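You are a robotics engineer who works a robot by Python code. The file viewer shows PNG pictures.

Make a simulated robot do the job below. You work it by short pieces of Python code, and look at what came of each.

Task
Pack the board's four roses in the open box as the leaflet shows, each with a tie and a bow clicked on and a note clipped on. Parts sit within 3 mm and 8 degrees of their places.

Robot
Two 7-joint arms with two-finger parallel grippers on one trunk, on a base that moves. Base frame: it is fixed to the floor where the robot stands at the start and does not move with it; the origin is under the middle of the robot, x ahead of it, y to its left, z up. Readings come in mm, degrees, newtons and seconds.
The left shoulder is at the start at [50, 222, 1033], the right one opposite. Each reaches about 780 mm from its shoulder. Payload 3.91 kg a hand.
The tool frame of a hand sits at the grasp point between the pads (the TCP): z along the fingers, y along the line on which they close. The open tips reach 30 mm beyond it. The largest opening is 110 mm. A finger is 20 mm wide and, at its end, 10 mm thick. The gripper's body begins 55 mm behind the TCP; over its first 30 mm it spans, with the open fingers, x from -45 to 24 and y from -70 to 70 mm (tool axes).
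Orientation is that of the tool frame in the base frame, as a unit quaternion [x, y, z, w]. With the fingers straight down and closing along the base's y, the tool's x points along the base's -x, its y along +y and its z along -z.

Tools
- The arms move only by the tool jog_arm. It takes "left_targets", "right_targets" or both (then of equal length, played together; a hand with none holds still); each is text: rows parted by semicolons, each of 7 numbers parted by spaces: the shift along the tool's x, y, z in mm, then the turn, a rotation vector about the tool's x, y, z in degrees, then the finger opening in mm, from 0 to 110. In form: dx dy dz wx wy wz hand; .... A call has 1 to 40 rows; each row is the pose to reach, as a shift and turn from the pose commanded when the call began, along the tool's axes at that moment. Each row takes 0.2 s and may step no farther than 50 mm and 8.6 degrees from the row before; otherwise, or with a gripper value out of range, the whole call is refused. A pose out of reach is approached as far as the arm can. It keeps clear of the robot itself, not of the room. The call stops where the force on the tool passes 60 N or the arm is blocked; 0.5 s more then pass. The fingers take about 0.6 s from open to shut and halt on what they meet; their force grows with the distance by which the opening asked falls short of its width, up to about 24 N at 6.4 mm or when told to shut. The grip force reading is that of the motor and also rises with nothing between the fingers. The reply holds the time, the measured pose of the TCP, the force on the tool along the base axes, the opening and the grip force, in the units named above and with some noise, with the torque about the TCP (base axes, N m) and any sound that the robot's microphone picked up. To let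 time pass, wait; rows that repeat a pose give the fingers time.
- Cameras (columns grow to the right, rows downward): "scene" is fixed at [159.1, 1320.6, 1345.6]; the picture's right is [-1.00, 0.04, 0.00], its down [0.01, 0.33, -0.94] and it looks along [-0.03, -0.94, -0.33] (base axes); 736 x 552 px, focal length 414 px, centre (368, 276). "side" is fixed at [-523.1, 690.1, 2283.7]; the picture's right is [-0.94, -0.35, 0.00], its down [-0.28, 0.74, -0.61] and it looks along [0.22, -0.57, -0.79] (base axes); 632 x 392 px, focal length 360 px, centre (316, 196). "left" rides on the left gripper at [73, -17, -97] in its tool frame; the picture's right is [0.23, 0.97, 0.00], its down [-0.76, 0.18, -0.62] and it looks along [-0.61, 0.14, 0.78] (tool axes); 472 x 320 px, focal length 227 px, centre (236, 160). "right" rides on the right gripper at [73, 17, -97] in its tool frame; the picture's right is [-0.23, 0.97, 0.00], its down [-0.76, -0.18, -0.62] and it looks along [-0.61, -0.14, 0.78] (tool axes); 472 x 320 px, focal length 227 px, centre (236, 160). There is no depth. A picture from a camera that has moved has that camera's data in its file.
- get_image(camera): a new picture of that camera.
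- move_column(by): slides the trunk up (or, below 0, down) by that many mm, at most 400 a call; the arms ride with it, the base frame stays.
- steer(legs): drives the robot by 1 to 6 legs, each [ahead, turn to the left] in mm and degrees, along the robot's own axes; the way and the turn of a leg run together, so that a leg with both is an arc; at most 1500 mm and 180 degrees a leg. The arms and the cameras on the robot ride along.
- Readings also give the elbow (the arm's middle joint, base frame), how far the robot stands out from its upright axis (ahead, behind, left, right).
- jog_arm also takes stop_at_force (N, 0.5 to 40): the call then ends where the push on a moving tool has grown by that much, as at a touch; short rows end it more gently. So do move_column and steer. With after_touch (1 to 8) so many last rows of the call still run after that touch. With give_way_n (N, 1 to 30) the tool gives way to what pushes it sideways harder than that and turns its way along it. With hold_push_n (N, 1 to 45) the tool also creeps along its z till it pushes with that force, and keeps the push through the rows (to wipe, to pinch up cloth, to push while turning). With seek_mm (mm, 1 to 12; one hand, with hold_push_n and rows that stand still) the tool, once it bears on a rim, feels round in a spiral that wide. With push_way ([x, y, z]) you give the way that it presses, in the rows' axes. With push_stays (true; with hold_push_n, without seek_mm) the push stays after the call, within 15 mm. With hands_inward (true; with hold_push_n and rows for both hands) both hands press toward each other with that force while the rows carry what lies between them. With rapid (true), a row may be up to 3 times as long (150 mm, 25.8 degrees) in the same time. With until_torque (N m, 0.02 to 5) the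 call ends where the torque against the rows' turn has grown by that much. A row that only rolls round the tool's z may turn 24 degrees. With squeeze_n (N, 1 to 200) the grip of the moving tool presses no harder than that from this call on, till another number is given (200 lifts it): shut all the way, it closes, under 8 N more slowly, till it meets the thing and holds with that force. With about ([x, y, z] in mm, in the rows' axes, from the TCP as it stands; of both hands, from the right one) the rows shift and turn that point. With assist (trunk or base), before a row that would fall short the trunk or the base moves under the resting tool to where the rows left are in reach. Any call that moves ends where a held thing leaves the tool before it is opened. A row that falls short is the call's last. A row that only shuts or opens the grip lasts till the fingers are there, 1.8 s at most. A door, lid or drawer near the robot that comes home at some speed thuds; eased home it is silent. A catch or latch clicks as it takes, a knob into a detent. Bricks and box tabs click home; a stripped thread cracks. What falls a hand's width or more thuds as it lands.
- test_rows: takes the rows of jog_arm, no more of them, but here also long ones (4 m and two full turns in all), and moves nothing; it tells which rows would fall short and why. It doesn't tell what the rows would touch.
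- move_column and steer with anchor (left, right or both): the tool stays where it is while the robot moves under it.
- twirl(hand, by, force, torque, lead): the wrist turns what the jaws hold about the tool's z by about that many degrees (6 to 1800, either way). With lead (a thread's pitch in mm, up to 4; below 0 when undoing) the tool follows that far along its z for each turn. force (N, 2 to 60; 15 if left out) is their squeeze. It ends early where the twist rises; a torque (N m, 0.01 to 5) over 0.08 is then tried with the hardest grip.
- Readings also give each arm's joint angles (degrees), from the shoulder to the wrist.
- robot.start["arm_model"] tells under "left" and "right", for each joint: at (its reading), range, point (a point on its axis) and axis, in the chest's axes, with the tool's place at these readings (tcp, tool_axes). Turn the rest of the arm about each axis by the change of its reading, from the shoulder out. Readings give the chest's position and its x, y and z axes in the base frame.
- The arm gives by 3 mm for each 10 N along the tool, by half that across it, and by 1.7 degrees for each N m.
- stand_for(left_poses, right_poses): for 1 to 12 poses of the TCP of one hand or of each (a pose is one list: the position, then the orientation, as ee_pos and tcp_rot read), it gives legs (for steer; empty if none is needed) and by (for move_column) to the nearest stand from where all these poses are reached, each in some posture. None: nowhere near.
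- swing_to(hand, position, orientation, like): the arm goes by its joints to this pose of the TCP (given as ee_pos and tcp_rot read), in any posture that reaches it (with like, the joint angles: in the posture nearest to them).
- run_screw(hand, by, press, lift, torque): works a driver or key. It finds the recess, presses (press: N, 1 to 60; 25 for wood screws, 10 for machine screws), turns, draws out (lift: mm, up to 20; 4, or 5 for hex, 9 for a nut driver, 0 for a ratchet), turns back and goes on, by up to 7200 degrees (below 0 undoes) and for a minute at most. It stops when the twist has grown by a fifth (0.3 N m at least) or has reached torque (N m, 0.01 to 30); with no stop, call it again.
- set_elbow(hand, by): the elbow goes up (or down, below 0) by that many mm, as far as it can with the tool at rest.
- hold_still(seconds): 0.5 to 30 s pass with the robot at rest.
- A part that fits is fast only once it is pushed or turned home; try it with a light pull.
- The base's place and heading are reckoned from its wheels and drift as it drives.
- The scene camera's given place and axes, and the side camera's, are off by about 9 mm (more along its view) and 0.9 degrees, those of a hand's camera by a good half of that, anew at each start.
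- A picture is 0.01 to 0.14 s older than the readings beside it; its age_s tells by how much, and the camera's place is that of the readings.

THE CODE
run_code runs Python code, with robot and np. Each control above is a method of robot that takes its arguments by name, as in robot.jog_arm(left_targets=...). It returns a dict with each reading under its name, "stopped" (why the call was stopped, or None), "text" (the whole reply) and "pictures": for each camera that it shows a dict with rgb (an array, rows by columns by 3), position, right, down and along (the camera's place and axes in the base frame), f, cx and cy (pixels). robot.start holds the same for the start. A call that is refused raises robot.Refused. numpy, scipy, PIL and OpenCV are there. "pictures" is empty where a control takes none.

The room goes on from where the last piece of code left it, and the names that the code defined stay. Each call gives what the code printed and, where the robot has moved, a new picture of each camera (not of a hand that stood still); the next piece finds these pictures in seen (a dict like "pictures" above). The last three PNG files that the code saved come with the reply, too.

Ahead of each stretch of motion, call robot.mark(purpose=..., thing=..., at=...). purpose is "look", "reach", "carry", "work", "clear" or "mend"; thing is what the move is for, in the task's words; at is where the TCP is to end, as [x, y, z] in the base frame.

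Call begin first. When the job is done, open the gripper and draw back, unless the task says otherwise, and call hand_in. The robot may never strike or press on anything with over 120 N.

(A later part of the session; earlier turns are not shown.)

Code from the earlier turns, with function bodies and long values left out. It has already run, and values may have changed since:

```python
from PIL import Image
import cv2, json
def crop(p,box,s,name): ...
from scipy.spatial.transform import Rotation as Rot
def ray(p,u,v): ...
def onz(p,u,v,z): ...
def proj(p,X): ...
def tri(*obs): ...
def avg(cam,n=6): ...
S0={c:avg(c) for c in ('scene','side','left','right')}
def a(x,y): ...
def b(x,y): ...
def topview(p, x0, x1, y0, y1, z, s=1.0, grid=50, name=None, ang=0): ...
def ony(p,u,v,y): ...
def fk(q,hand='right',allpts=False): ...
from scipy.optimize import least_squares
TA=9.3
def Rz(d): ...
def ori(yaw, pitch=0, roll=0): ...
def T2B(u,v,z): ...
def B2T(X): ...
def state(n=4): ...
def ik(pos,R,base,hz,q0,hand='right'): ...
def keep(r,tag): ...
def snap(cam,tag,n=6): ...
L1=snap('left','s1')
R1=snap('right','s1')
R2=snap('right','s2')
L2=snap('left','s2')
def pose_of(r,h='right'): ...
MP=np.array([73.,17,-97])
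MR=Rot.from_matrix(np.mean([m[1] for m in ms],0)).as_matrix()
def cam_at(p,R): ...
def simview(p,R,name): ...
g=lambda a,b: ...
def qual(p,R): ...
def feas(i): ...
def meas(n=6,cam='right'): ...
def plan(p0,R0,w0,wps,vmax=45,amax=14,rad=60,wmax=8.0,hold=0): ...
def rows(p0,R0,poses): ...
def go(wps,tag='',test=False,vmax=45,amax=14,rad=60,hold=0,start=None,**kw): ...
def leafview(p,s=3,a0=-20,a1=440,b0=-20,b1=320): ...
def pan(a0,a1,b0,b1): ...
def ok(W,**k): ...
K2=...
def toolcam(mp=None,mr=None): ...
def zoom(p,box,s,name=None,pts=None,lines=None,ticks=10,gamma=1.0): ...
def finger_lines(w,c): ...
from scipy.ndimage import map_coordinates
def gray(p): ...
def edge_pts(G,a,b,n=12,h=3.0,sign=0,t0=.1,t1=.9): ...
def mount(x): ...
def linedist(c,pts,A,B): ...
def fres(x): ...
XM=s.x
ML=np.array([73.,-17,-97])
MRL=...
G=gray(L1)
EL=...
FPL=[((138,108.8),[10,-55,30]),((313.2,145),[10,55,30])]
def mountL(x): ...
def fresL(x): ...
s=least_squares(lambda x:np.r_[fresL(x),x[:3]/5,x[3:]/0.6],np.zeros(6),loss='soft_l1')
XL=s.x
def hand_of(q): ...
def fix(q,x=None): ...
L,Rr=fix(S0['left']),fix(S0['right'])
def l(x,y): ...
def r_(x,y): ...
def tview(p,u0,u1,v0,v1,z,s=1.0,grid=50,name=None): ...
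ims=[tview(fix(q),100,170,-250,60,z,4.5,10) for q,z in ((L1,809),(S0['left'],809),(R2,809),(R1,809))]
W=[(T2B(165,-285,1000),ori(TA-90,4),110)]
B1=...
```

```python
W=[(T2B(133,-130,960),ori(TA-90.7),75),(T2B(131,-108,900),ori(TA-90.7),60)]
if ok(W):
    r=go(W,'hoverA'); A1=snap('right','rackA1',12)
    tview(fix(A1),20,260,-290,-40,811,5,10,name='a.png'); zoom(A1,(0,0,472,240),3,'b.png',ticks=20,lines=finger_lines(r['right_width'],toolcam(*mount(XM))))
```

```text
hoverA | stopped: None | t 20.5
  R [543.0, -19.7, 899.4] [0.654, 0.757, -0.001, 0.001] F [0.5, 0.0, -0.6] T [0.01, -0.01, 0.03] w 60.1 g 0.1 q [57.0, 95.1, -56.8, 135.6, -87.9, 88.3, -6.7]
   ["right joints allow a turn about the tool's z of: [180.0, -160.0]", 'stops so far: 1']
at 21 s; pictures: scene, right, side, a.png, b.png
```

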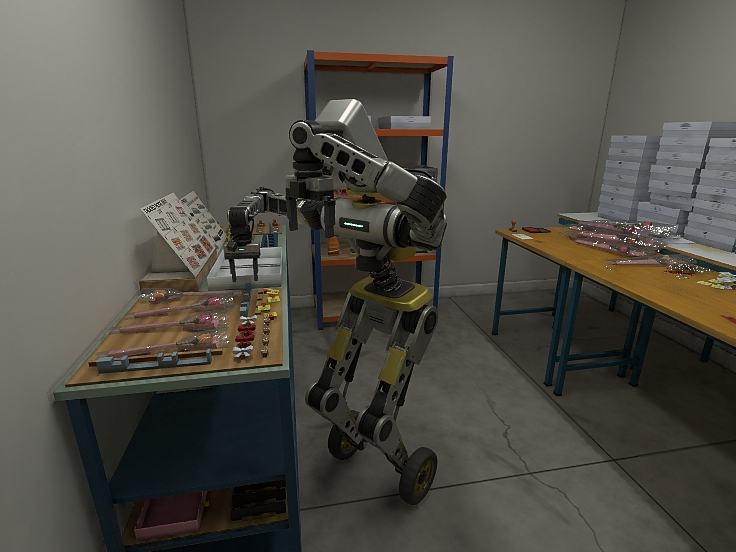

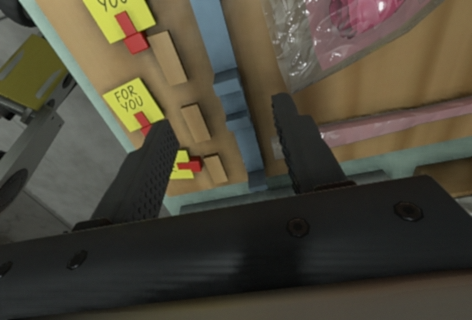

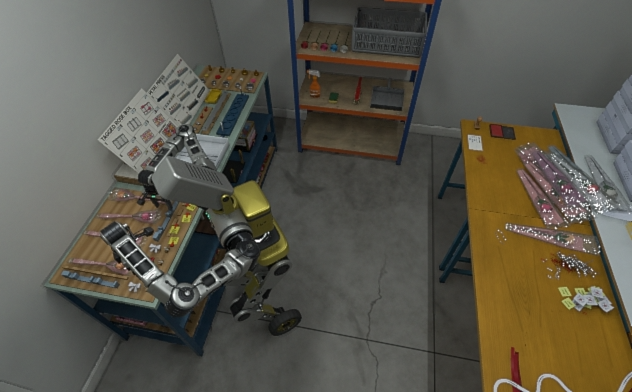

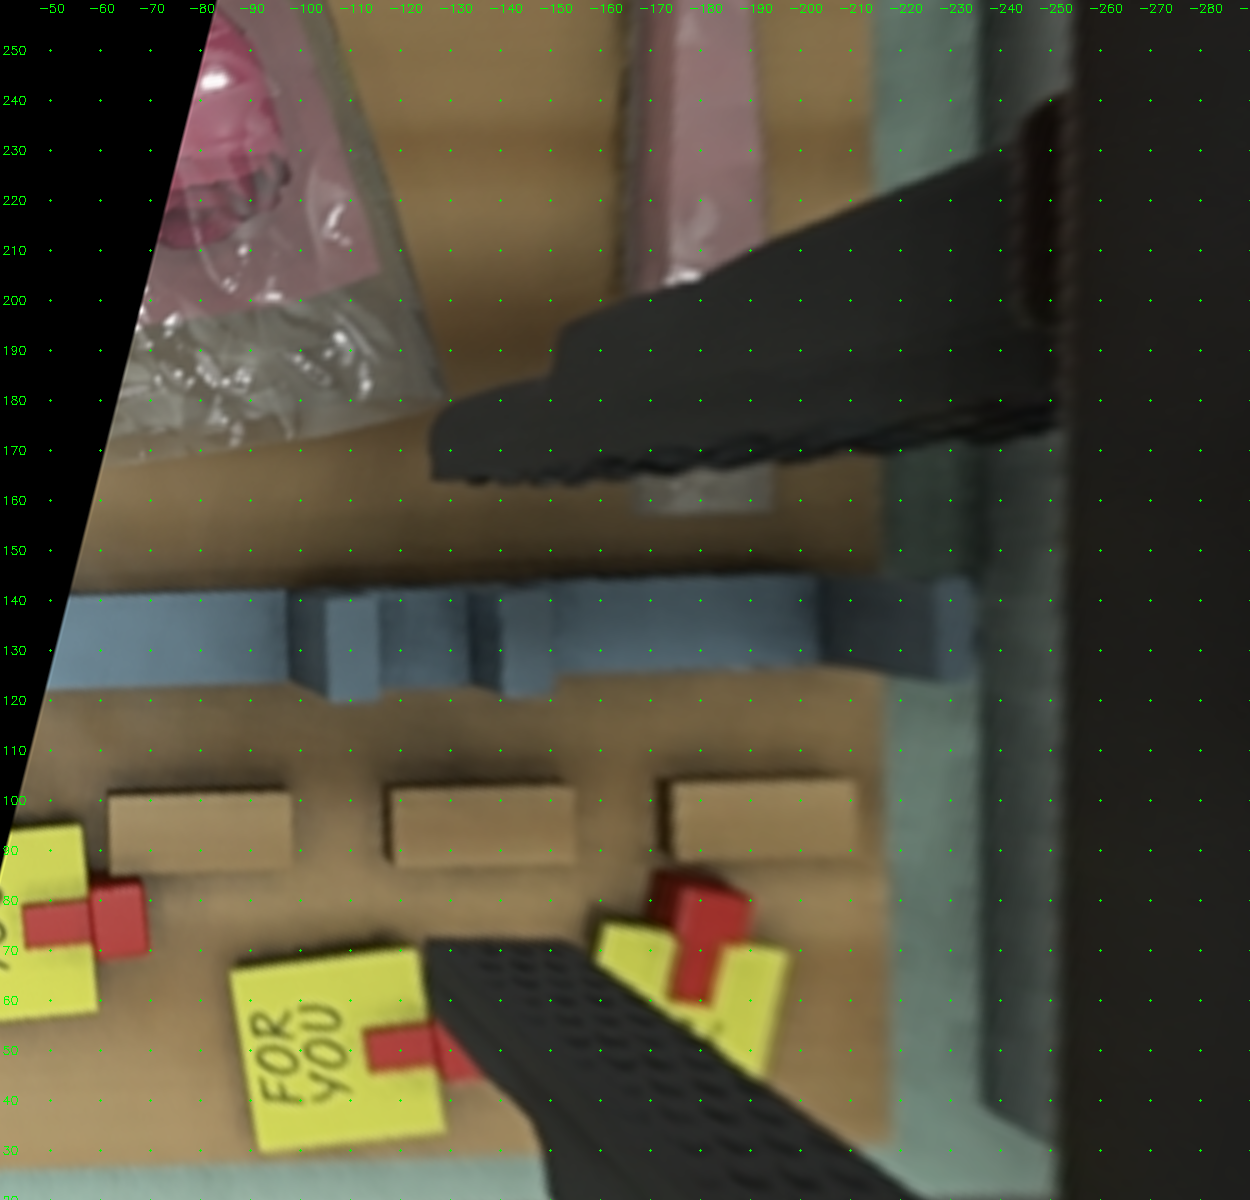

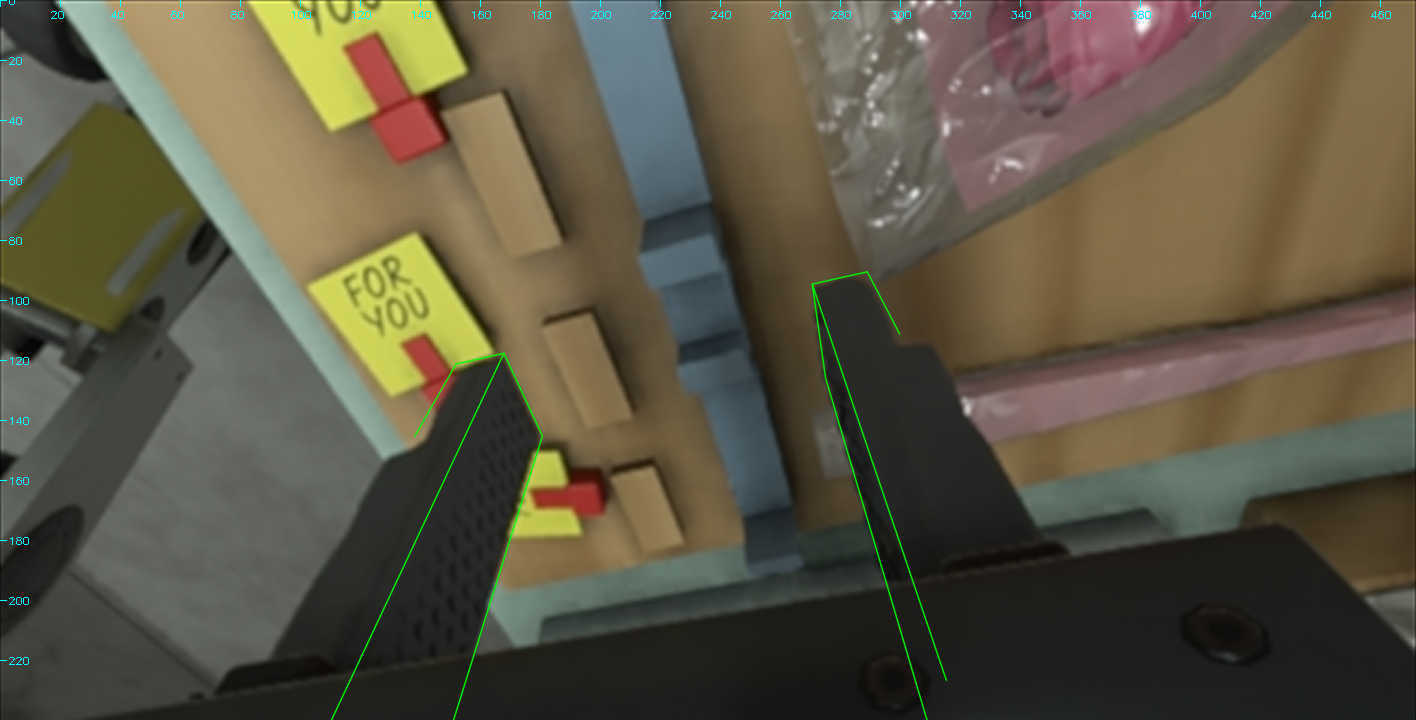

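```python
import copy
def dil(m,k=2): return cv2.dilate(m,np.ones((2*k+1,2*k+1),np.uint8))
def gmask(q):
    m=np.zeros((320,472),np.uint8)
    if q['cam']=='right':
        cv2.fillPoly(m,[np.array([(0,240),(430,173),(472,200),(472,320),(0,320)])],1); c=toolcam(*mount(XM))
    else:
        cv2.fillPoly(m,[np.array([(0,205),(395,255),(472,270),(472,320),(0,320)])],1); c=toolcam(*mountL(XL))
    w=q['r'][q['cam']+'_width']/2
    for s in(-1,1):
        for pts in ([[x,s*(w+y),z] for x in(-10,10.5) for y,z in((0,30),(10,30),(10,-55),(0,-55))],[[x,s*(w+y),z] for x in(-10,12) for y,z in((0,8),(15,4),(18,-15),(18,-55),(0,-55))]):
            cv2.fillPoly(m,[cv2.convexHull(np.round(proj(c,pts)).astype(np.int32))],1)
    return dil(m,3)
# ---- parameters
PR={}
def par(**k):
    for n_,v in k.items(): PR[n_]=[float(v[0]),float(v[0]),float(v[1])]   # value, prior mean, prior sigma
def V(): return {k:v[0] for k,v in PR.items()}
par(bu=(151,10),bv=(-472,10),ba=(0,2),bL=(202,5),bW=(138,5),zr=(825,5),zt=(768,3),bt=(2.5,.7),g=(75,3),gi=(11.5,1.5),gw=(2.5,1),gh=(3.5,1.5),ft=(2.5,.7))
par(du=(250,10),dv=(36,10),da=(-.7,2),dL=(281,8),dW=(245,8),zb=(773,5))
par(w=(11,1),H=(38,3),hb=(7,3),hn=(22,4),s0=(-133,3),s1=(-100,3),s2=(-77,3),s3=(-67,3),s4=(8,3),s5=(18,3),s6=(42,3),s7=(52,3),s8=(126,3))
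par(Au=(130.5,5),Av=(-98,5),Aa=(-91.5,3),Bu=(318,10),Bv=(283,10),Ba=(179,3))
par(nh=(20.5,2),nw=(20,2),zn=(783,4))
for i,(u,v,a) in enumerate([(45,-193,-98),(39,-113,98),(69,-39,92),(47,18,-85)]):
    par(**{'n%du'%i:(u,6),'n%dv'%i:(v,6),'n%da'%i:(a,8)})
PR['n0a'][:2]=[171,171]
for h,X0 in(('r',XM),('l',XL)):
    for i in range(6): par(**{'m%s%d'%(h,i):(X0[i],8 if i<3 else .7)}); PR['m%s%d'%(h,i)][1]=0
def place(u,v,a,pts,z=0): return np.asarray(pts,float)@Rz(a).T+[u,v,z]
def rect(x0,x1,y0,y1,z): return [([x0,y0,z],[x1,y0,z]),([x1,y0,z],[x1,y1,z]),([x1,y1,z],[x0,y1,z]),([x0,y1,z],[x0,y0,z])]
def rack_geo(p):
    s=[p['s%d'%i] for i in range(9)]+[-p['s0']]; hs=[p['H'],p['hn'],p['H'],p['hb'],p['H'],p['hn'],p['H'],p['hb'],p['H']]
    ed=[];bx=[]
    for i in range(9): ed+=rect(s[i],s[i+1],-p['w'],p['w'],hs[i]); bx.append(([s[i],-p['w'],0],[s[i+1],p['w'],hs[i]]))
    return ed,bx
def M_rack(k,z):
    def f(p):
        ed,bx=rack_geo(p); return dict(pose=(p[k+'u'],p[k+'v'],p[k+'a'],z(p)),ed=ed,bx=bx)
    return f
def M_box(p):
    W_,L_,t,zr,zf=p['bW'],p['bL'],p['bt'],p['zr'],p['zt']+p['ft']
    ed=rect(-W_,W_,-L_,L_,zr)+rect(-W_+t,W_-t,-L_+t,L_-t,zr)+rect(-W_,W_,-L_,L_,p['zt']); ty=['e']*12
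    bx=[([-W_,-L_,p['zt']],[-W_+t,L_,zr]),([W_-t,-L_,p['zt']],[W_,L_,zr]),([-W_,-L_,p['zt']],[W_,-L_+t,zr]),([-W_,L_-t,p['zt']],[W_,L_,zr]),([-W_,-L_,p['zt']],[W_,L_,zf])]
    for c in(-p['g'],p['g']):
        for y in (c-p['gi'],c+p['gi']+p['gw']):
            ed.append(([-W_+10,y,zf+p['gh']/2],[W_-10,y,zf+p['gh']/2])); ty.append('d')
    return dict(pose=(p['bu'],p['bv'],p['ba'],0),ed=ed,bx=bx,ty=ty)
def M_board(p): return dict(pose=(p['du'],p['dv'],p['da'],0),ed=rect(-p['dW'],p['dW'],-p['dL'],p['dL'],p['zb']),bx=[])
def M_note(i):
    def f(p):
        h,w=p['nh'],p['nw']; z=p['zn']
        return dict(pose=(p['n%du'%i],p['n%dv'%i],p['n%da'%i],0),ed=[([-h,w,z],[h,w,z]),([h,w,z],[h,-w,z]),([h,-w,z],[-h,-w,z]),([-h,w,z],[-h,11,z]),([-h,-w,z],[-h,-11,z])],bx=[])
    return f
MOD={'box':M_box,'board':M_board,'A':M_rack('A',lambda p:p['zb']),'B':M_rack('B',lambda p:p['zb'])}
for i in range(4): MOD['n%d'%i]=M_note(i)
VIEWS={}
def addview(name,q,stand,mods):
    VIEWS[name]=dict(q=q,stand=stand,mods=list(mods),hand=hand_of(q),mask=gmask(q),G=q['rgb'].astype(np.float32),base=np.array(q['r']['chest position'])*[1,1,0])
    for i in range(6): par(**{'%s_%d'%(name,i):(0,.3 if i<3 else .08)})
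def addstand(s): par(**{s+'x':(0,6),s+'y':(0,6),s+'h':(0,1)})
REF={'s':'s2'}
def vcam(name,p):
    """camera of a view, in the table frame"""
    Vw=VIEWS[name]; hp_,R=Vw['hand']; h=Vw['q']['cam'][0]
    hp_=hp_+[p['%s_%d'%(name,i)] for i in range(3)]; R=Rot.from_rotvec(np.radians([p['%s_%d'%(name,i)] for i in(3,4,5)])).as_matrix()@R
    s=Vw['stand']
    if s+'x' in p:
        Q_=Rz(p[s+'h']); hp_=Q_@(hp_-Vw['base'])+Vw['base']+[p[s+'x'],p[s+'y'],0]; R=Q_@R
    mp,mr=(mount if h=='r' else mountL)(np.array([p['m%s%d'%(h,i)] for i in range(6)]))
    Cm=RTA@R@mr
    return dict(position=RTA@(hp_+R@mp)-[403,0,0],right=Cm[:,0],down=Cm[:,1],along=Cm[:,2],f=227.1,cx=236.,cy=160.,rgb=Vw['q']['rgb'])
RTA=Rz(-TA)
def world(m):
    u,v,a,z=m['pose'][:4]; R=Rz(a) if len(m['pose'])==4 else Rz(a)@m['pose'][4]
    return np.asarray(m['ed'],float)@R.T+[u,v,z],R,np.array([u,v,z])
def hidden(o,X,ms):
    hid=np.zeros(len(X),bool)
    for m in ms:
        if not m['bx']: continue
        _,R,t=world(m); ol=(o-t)@R; d=(X-t)@R-ol; d[np.abs(d)<1e-9]=1e-9
        for lo,hi in m['bx']:
            t1=(np.array(lo)+.15-ol)/d; t2=(np.array(hi)-.15-ol)/d
            tn=np.minimum(t1,t2).max(1); tf=np.maximum(t1,t2).min(1); hid|=(tn<tf)&(tn<1)&(tf>0)
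    return hid
def measure(name,p,h=2.5,step=4,sep=2.2,thr=2.5):
    Vw=VIEWS[name]; c=vcam(name,p); ms={k:MOD[k](p) for k in Vw['mods']}; S=[]
    for k,m in ms.items():
        Ew,_,_=world(m)
        for j,(A,B) in enumerate(Ew):
            t=np.linspace(0,1,200); X=A+(B-A)*t[:,None]; zz=(X-c['position'])@c['along']
            if (zz>20).sum()<2: continue
            t=t[zz>20]; X=X[zz>20]; uv=proj(c,X); al=np.r_[0,np.cumsum(np.linalg.norm(np.diff(uv,axis=0),axis=1))]
            if al[-1]<4: continue
            nn=max(1,int((al[-1]-4)/step)); aa=al[-1]/2+(np.arange(nn)-(nn-1)/2)*step
            tt=np.interp(aa,al,t); X=A+(B-A)*tt[:,None]; u=proj(c,X); d=uv[-1]-uv[0]; d/=np.linalg.norm(d)
            okk=(u[:,0]>3)&(u[:,0]<469)&(u[:,1]>3)&(u[:,1]<317)
            if not okk.any(): continue
            X,u,tt=X[okk],u[okk],tt[okk]
            okk=(Vw['mask'][u[:,1].astype(int),u[:,0].astype(int)]==0)&~hidden(c['position'],X,ms.values())
            for uu,t_ in zip(u[okk],tt[okk]): S.append((k,j,t_,uu,d,m.get('ty',['e']*99)[j]))
    if not S: return []
    U=np.array([s[3] for s in S]); D=np.array([s[4] for s in S]); ID=np.array([hash((s[0],s[1])) for s in S]); out=[]
    ts=np.arange(-h,h+.01,.125)
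    for i,(k,j,t_,uu,d,ty) in enumerate(S):
        nn=np.array([-d[1],d[0]]); dd=U-uu
        near=(ID!=ID[i])&(np.abs(D@d)>.9)&(np.abs(dd@nn)<sep)&(np.abs(dd@nn)>.3)&(np.abs(dd@d)<step*.6)
        if near.any() and not(k=='box' and j<4): continue
        q=uu+ts[:,None,None]*nn+np.array([-1,0,1.])[None,:,None]*d-.5
        v=cv2.remap(Vw['G'],q[...,0].astype(np.float32),q[...,1].astype(np.float32),cv2.INTER_CUBIC).mean(1)
        v=cv2.GaussianBlur(v,(1,9),2.0,borderType=cv2.BORDER_REPLICATE)
        if ty=='e': gr=np.linalg.norm(np.gradient(v,axis=0),axis=1)*8/1.73
        else: gr=v.mean(1); gr=min(gr[:8].max(),gr[-8:].max())-gr
        kk=np.argmax(gr*np.exp(-(ts/h/1.2)**2)); 
        while 0<kk<len(ts)-1 and max(gr[kk-1],gr[kk+1])>gr[kk]: kk+=1 if gr[kk+1]>gr[kk-1] else -1
        if kk<3 or kk>len(ts)-4 or gr[kk]<thr: continue
        w_=np.clip(gr-.6*gr[kk],0,None); w_[np.abs(ts-ts[kk])>1.2]=0
        out.append((k,j,t_,uu+nn*(w_@ts)/w_.sum(),nn,0.35 if gr[kk]>8 else .7))
    return out
def pack(o):
    G_={}
    for k in set(x[0] for x in o):
        oo=[x for x in o if x[0]==k]; j=np.array([x[1] for x in oo]); cnt=np.bincount(j)[j]
        G_[k]=(j,np.array([x[2] for x in oo]),np.array([x[3] for x in oo]),np.array([x[4] for x in oo]),np.array([x[5] for x in oo]),np.sqrt(np.maximum(1,cnt/3)))
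    return G_
def vres(name,OB,p,EW,raw=False):
    c=vcam(name,p); r=[]
    for k,(j,t,uv,nn,sg,cn) in OB.items():
        if k not in EW: EW[k]=world(MOD[k](p))[0]
        Ew=EW[k]; X=Ew[j,0]+(Ew[j,1]-Ew[j,0])*t[:,None]; e=((proj(c,X)-uv)*nn).sum(1)
        if raw: r.append(e)
        else:
            z=e/sg; r.append(np.sign(z)*np.sqrt(2*np.log1p(z*z/2))/cn)
    return np.concatenate(r) if r else np.zeros(0)
def fit(views,free,hs=(4,2.5,2),verbose=True,extra=None):
    import re
    keys=[k for k in PR if any(re.fullmatch(f,k) for f in free)]
    for h in hs:
        p=V(); OB={v:pack(measure(v,p,h)) for v in views}
        mu=np.array([PR[k][1] for k in keys]); sg=np.array([PR[k][2] for k in keys])
        def f(x):
            p.update(zip(keys,x)); EW={}
            r=[vres(v,OB[v],p,EW) for v in views]+[(x-mu)/sg]
            if 'mr0' in keys: r.append(fres(np.array([p['mr%d'%i] for i in range(6)]))/1.5)
            if 'ml0' in keys: r.append(fresL(np.array([p['ml%d'%i] for i in range(6)]))/1.5)
            if extra: r.append(extra(p))
            return np.concatenate(r)
        s=least_squares(f,[PR[k][0] for k in keys],x_scale=np.minimum(sg,1),max_nfev=12)
        for k,x in zip(keys,s.x): PR[k][0]=float(x)
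    sd=np.sqrt(np.diag(np.linalg.inv(s.jac.T@s.jac))); p=V()
    if verbose:
        print(' '.join('%s=%.2f(%.2f)'%(k,PR[k][0],e) for k,e in zip(keys,sd) if '_' not in k))
        for v in views:
            e=vres(v,OB[v],p,{},True); print(' ',v,len(e),'med|e| %.2f'%np.median(np.abs(e)) if len(e) else '',np.round([p['%s_%d'%(v,i)] for i in range(6)],2))
    return OB
def overlay(name,box=(0,0,472,240),s=3,fn=None,mods=None,gamma=.8):
    p=V(); c=vcam(name,p); ms=[MOD[k](p) for k in (mods or VIEWS[name]['mods'])]; L_=[]
    for m in ms:
        for A,B in world(m)[0]:
            X=A+(B-A)*np.linspace(0,1,25)[:,None]; okk=~hidden(c['position'],X,ms)&((X-c['position'])@c['along']>20); uv=np.clip(proj(c,X),-3000,3000)
            L_+=[uv[i:i+2] for i in range(24) if okk[i] and okk[i+1] and i%2==0]
    return zoom(c,box,s,fn,lines=L_,ticks=20 if s<6 else 10,gamma=gamma)
ALL=['box','board','A','B','n0','n1','n2','n3']
addstand('s0');addstand('s1')
for nm,q,st in [('L0',S0['left'],'s0'),('R0',S0['right'],'s0'),('L1',L1,'s1'),('R1',R1,'s1'),('R2',R2,'s2'),('L2',L2,'s2'),('B1',B1,'s2'),('A1',A1,'s2'),('K2',K2,'s2')]:
    addview(nm,q,st,ALL if nm!='K2' else ['box'])
for nm,fn in (('A1','a.png'),('R2','b.png'),('L1','c.png')): overlay(nm,fn=fn)
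```

```text
at 21 s; pictures: a.png, b.png, c.png
```

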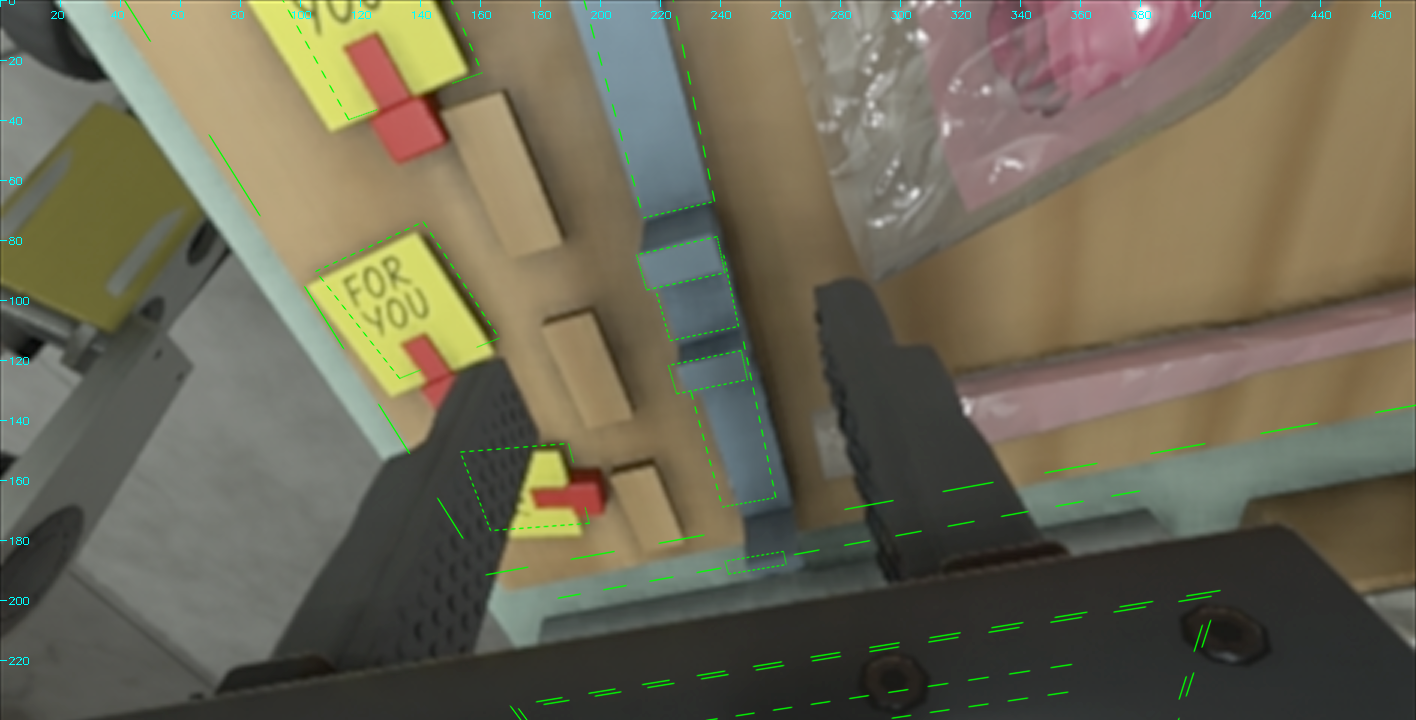

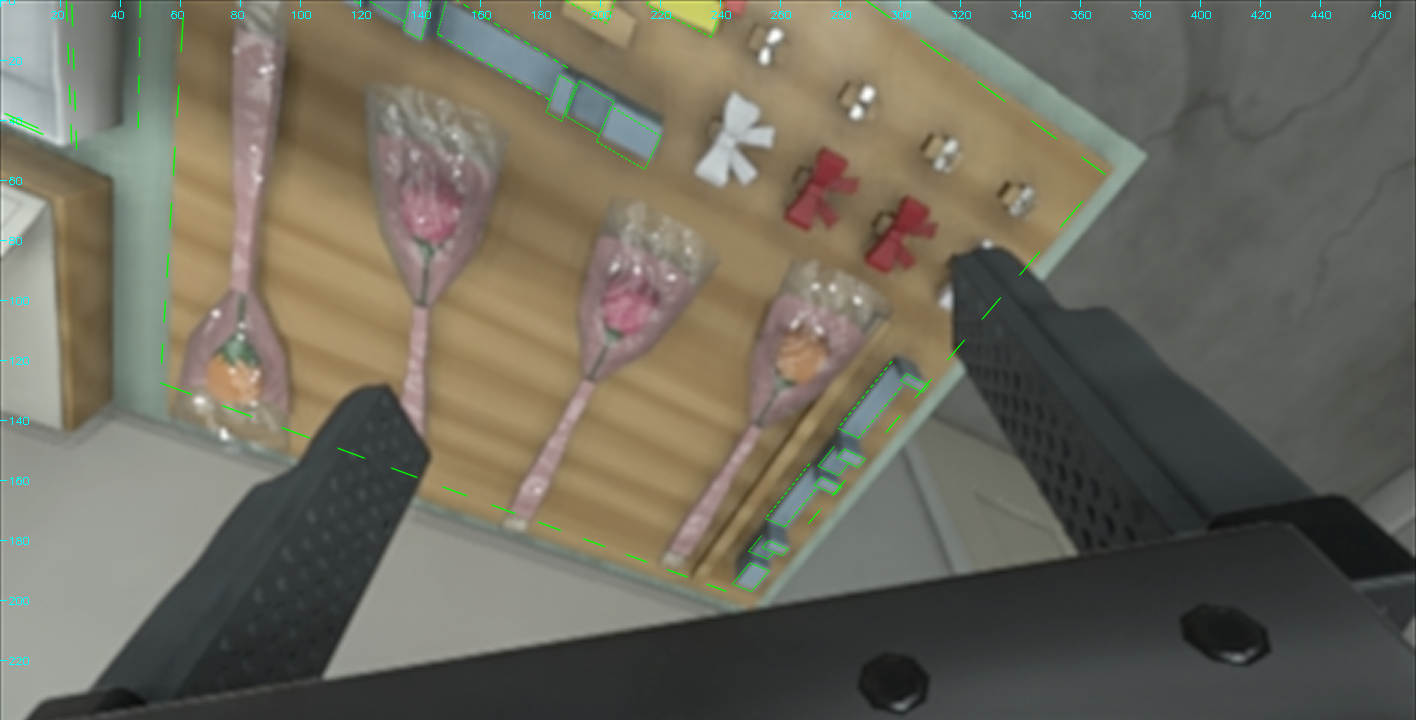

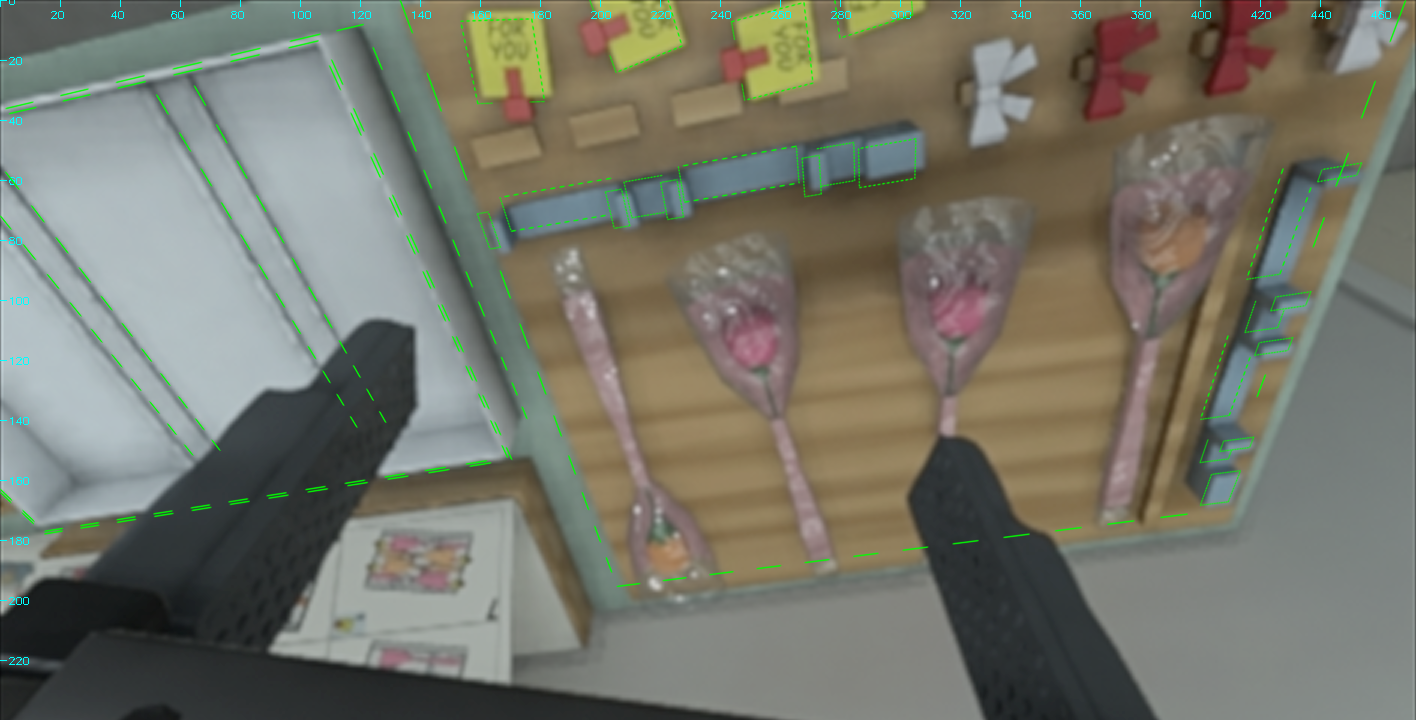

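```python
def setp(**k):
    for n_,v in k.items(): PR[n_][0]=PR[n_][1]=float(v)
setp(du=256,dW=253,dv=33,dL=283,da=.7,Aa=-88.7,Au=131,Av=-99,n1u=35,n1v=-115,n2u=66,n2v=-42,n0u=44,n0v=-195,n3u=44,n3v=15,Bv=283)
PR['s1y'][0]=-4; PR['s0y'][0]=-4
import time; t0=time.time()
vs=list(VIEWS)
OB=fit(vs,['[AB][uva]','b[uva]','d[uva]','d[LW]','n\d[uva]','s[01][xyh]'],hs=(5,3.5),verbose=False)
OB=fit(vs,['.*'],hs=(3,2.2,2))
print(time.time()-t0)
for nm,fn in (('A1','a.png'),('B1','b.png'),('L1','c.png')): overlay(nm,fn=fn)
```

```text
code25:8: SyntaxWarning: invalid escape sequence '\d'
  OB=fit(vs,['[AB][uva]','b[uva]','d[uva]','d[LW]','n\d[uva]','s[01][xyh]'],hs=(5,3.5),verbose=False)
bu=152.19(0.42) bv=-472.40(0.61) ba=-0.01(0.09) bL=200.54(0.39) bW=136.14(0.24) zr=830.20(0.56) zt=775.70(0.59) bt=0.73(0.28) g=75.46(0.20) gi=11.15(0.37) gw=4.22(0.68) gh=3.70(1.17) ft=2.59(0.57) du=258.15(0.59) dv=41.02(0.38) da=0.82(0.07) dL=282.31(0.37) dW=251.37(0.46) zb=781.03(0.51) w=10.28(0.05) H=35.14(0.39) hb=9.10(0.42) hn=22.08(0.44) s0=-131.34(0.25) s1=-99.12(0.37) s2=-75.37(0.40) s3=-65.83(0.32) s4=7.64(0.24) s5=17.63(0.26) s6=41.29(0.28) s7=50.91(0.32) s8=124.76(0.34) Au=131.14(0.25) Av=-95.41(0.33) Aa=-88.50(0.08) Bu=315.36(0.72) Bv=281.65(0.54) Ba=179.55(0.13) nh=20.71(0.08) nw=20.41(0.08) zn=790.03(0.50) n0u=44.32(0.31) n0v=-189.87(0.35) n0a=170.88(0.52) n1u=39.37(0.31) n1v=-113.98(0.31) n1a=98.98(0.50) n2u=67.96(0.30) n2v=-39.28(0.32) n2a=94.54(0.54) n3u=45.24(0.34) n3v=18.06(0.36) n3a=-82.01(0.68) mr0=-10.33(0.16) mr1=4.13(0.18) mr2=8.16(0.20) mr3=-0.86(0.05) mr4=-0.08(0.06) mr5=-0.04(0.07) ml0=6.17(0.23) ml1=3.78(0.22) ml2=4.58(0.28) ml3=-0.14(0.06) ml4=0.34(0.08) ml5=-0.11(0.09) s0x=-4.15(0.52) s0y=-6.11(0.87) s0h=0.38(0.09) s1x=0.16(0.56) s1y=-6.30(0.81) s1h=0.68(0.09)
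  L0 374 med|e| 0.25 [-0.04 -0.28  0.92 -0.   -0.16  0.02]
  R0 329 med|e| 0.21 [ 0.03  0.27  0.08  0.12 -0.   -0.01]
  L1 489 med|e| 0.15 [-0.17  0.1  -0.22 -0.01  0.06  0.01]
  R1 369 med|e| 0.14 [ 0.17 -0.11 -0.08 -0.06 -0.06 -0.08]
  R2 236 med|e| 0.14 [-0.09 -0.2   0.03 -0.03  0.02  0.03]
  L2 47 med|e| 0.12 [-0.01 -0.12 -0.09 -0.06  0.06 -0.03]
  B1 340 med|e| 0.54 [ 0.08  0.11  0.53 -0.12 -0.02  0.03]
  A1 274 med|e| 0.24 [ 0.29  0.24 -1.22  0.09 -0.04 -0.03]
  K2 35 med|e| 0.31 [-0.28 -0.05 -0.12  0.    0.06 -0.03]
63.27539372444153
at 21 s; pictures: a.png, b.png, c.png
```

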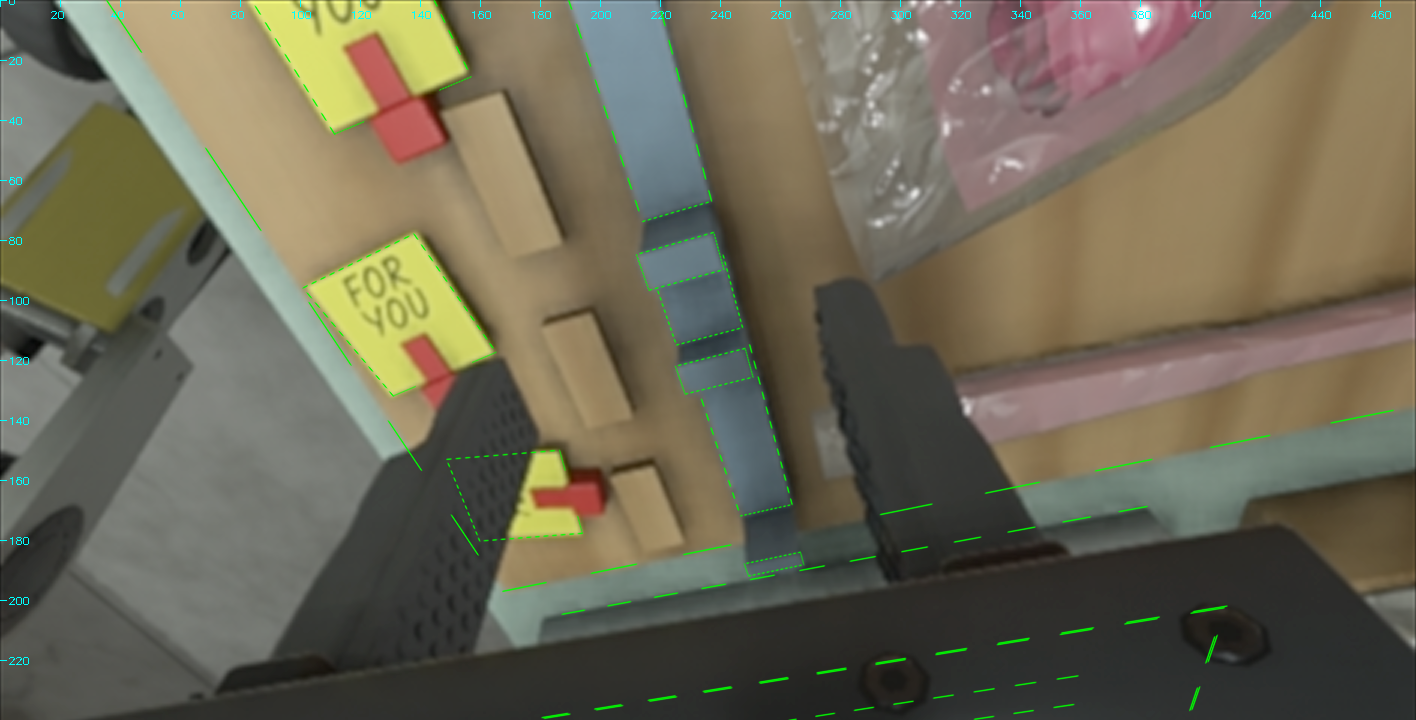

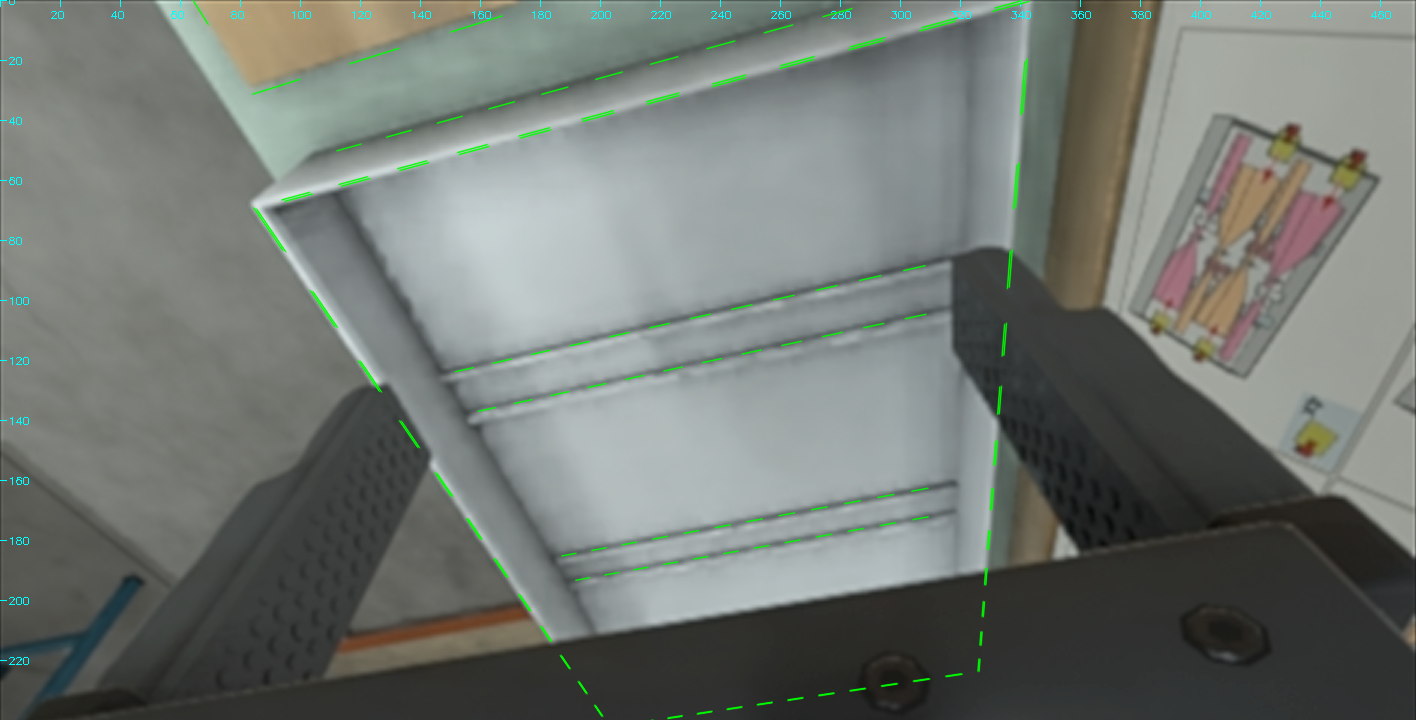

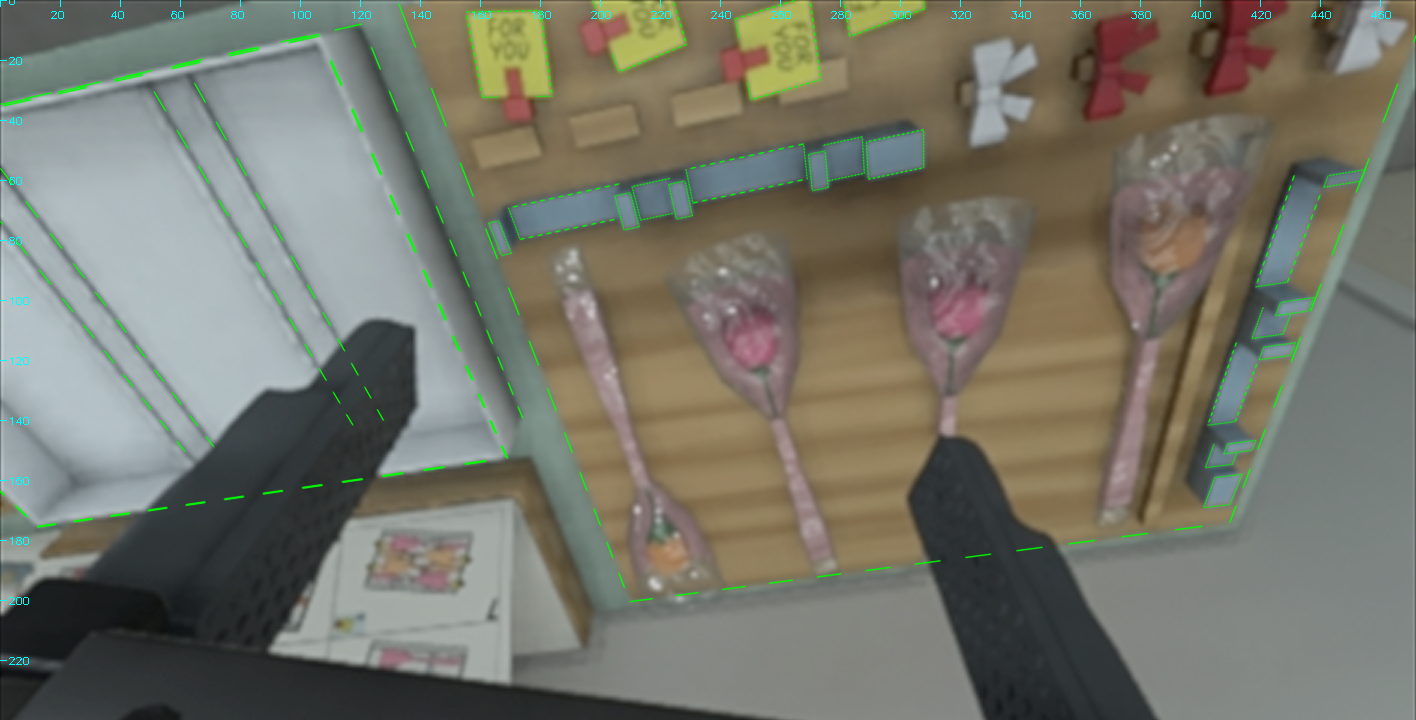

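```python
def M_box(p):
    W_,L_,t,zr,zf=p['bW'],p['bL'],p['bt'],p['zr'],p['zt']+p['ft']
    ed=rect(-W_,W_,-L_,L_,zr)+rect(-W_+t,W_-t,-L_+t,L_-t,zr)+rect(-W_,W_,-L_,L_,p['zt']); ty=['e']*12
    out=[[0,-1,0],[1,0,0],[0,1,0],[-1,0,0]]
    side=[-np.array(o) for o in out]+[np.array(o) for o in out]+[np.array(o) for o in out]
    bx=[([-W_,-L_,p['zt']],[-W_+t,L_,zr]),([W_-t,-L_,p['zt']],[W_,L_,zr]),([-W_,-L_,p['zt']],[W_,-L_+t,zr]),([-W_,L_-t,p['zt']],[W_,L_,zr]),([-W_,-L_,p['zt']],[W_,L_,zf])]
    for c in(-p['g'],p['g']):
        for y in (c-p['gi'],c+p['gi']+p['gw']):
            ed.append(([-W_+10,y,zf+p['gh']/2],[W_-10,y,zf+p['gh']/2])); ty.append('d'); side.append(np.array([0,1,0]))
    return dict(pose=(p['bu'],p['bv'],p['ba'],0),ed=ed,bx=bx,ty=ty,side=side)
MOD['box']=M_box
_measure=measure
def measure(name,p,h=2.5,**k):
    o=_measure(name,p,h,**k); c=vcam(name,p); out=[]; ms={}
    for x in o:
        if x[0] not in ms: m=MOD[x[0]](p); ms[x[0]]=(m,)+world(m)
        m,Ew,R,t=ms[x[0]]
        if 'side' in m and m['side'][x[1]] is not None and (c['position']-Ew[x[1]].mean(0))@(R@m['side'][x[1]])<(5 if x[0]=='box' and x[1]<12 else 0): continue
        out.append(x)
    return out
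# straightness and vanishing points in B1 alone
G=gray(B1); cB=vcam('B1',V())
def dark_pts(G,a,b,n=20,h=2.5):
    a=np.array(a,float);b=np.array(b,float);d=(b-a)/np.linalg.norm(b-a);nn=np.array([-d[1],d[0]]);out=[];ts=np.arange(-h,h+.01,.1)
    for t in np.linspace(.05,.95,n):
        c=a+(b-a)*t;q=c+ts[:,None]*nn; v=np.mean([map_coordinates(G,[q[:,1]-.5+k*d[1],q[:,0]-.5+k*d[0]],order=3) for k in(-2,-1,0,1,2)],0); out.append(c+nn*ts[np.argmin(v)])
    return np.array(out)
for nm,pts,z in [('leftwall',edge_pts(G,(92,69),(300,11),20,2.5,sign=-1),828),('rail1',dark_pts(G,(148,124.3),(316,85.7)),779),('rail2',dark_pts(G,(157,137.5),(316,102)),779),('rail3',dark_pts(G,(186,185.3),(318,160.7)),779),('rail4',dark_pts(G,(190,193.5),(318,170.3)),779),
   ('near',np.vstack([edge_pts(G,(84,68),(123,127),10,2.5),edge_pts(G,(145,158),(183,211),10,2.5)]),828),('far',np.vstack([edge_pts(G,(342.5,5),(337.5,78),10,2.5),edge_pts(G,(333,145),(329,188),10,2.5)]),828)]:
    c0=pts.mean(0); _,_,vt=np.linalg.svd(pts-c0); e=(pts-c0)@vt[1]
    X=np.array([B2T(onz(fix(B1),u,v,z)) for u,v in pts]); _,_,w_=np.linalg.svd(X[:,:2]-X[:,:2].mean(0))
    print(nm,X.mean(0),'ang %.2f'%((np.degrees(np.arctan2(w_[0,1],w_[0,0]))+45)%90-45),np.round(e,1))
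zoom(B1,(75,35,215,135),9,'a.png'); zoom(B1,(270,0,380,100),9,'b.png')
```

```text
leftwall [ 140.47 -272.17  828.  ] ang 0.09 [ 0.5  0.1  0.2  0.1 -0.3 -0.2 -0.3 -0.1 -0.4 -0.1  0.1 -0.  -0.1  0.1  0.  -0.1 -0.   0.   0.2  0.2]
rail1 [ 153.39 -379.26  779.  ] ang 0.12 [-0.1 -0.   0.   0.1 -0.  -0.   0.  -0.  -0.  -0.1  0.1 -0.   0.   0.  -0.   0.   0.  -0.  -0.   0. ]
rail2 [ 154.34 -405.83  779.  ] ang 0.07 [-0.1 -0.1  0.1 -0.1  0.1  0.   0.1  0.1 -0.   0.   0.   0.1 -0.1 -0.   0.  -0.  -0.2  0.3 -0.2 -0. ]
rail3 [ 157.1  -530.04  779.  ] ang 0.08 [-0.  -0.   0.   0.   0.   0.  -0.  -0.   0.1 -0.1  0.   0.   0.1 -0.  -0.  -0.  -0.1 -0.1  0.   0.1]
rail4 [ 156.55 -555.97  779.  ] ang -0.04 [ 0.4 -0.1  0.1 -0.1  0.1 -0.2 -0.  -0.1 -0.1 -0.  -0.  -0.1 -0.1 -0.  -0.   0.   0.   0.2 -0.   0.1]
near [  14.5  -389.07  828.  ] ang 0.35 [ 0.  -0.   0.  -0.   0.  -0.  -0.  -0.   0.  -0.1  0.1 -0.   0.   0.1 -0.1 -0.1 -0.1  0.   0.2 -0.1]
far [ 288.41 -403.78  828.  ] ang -0.05 [-0.2 -0.1  0.2 -0.1 -0.  -0.1  0.2 -0.   0.2 -0.   0.1  0.2 -0.  -0.1 -0.  -0.1  0.   0.1 -0.  -0.2]
at 21 s; pictures: a.png, b.png
```

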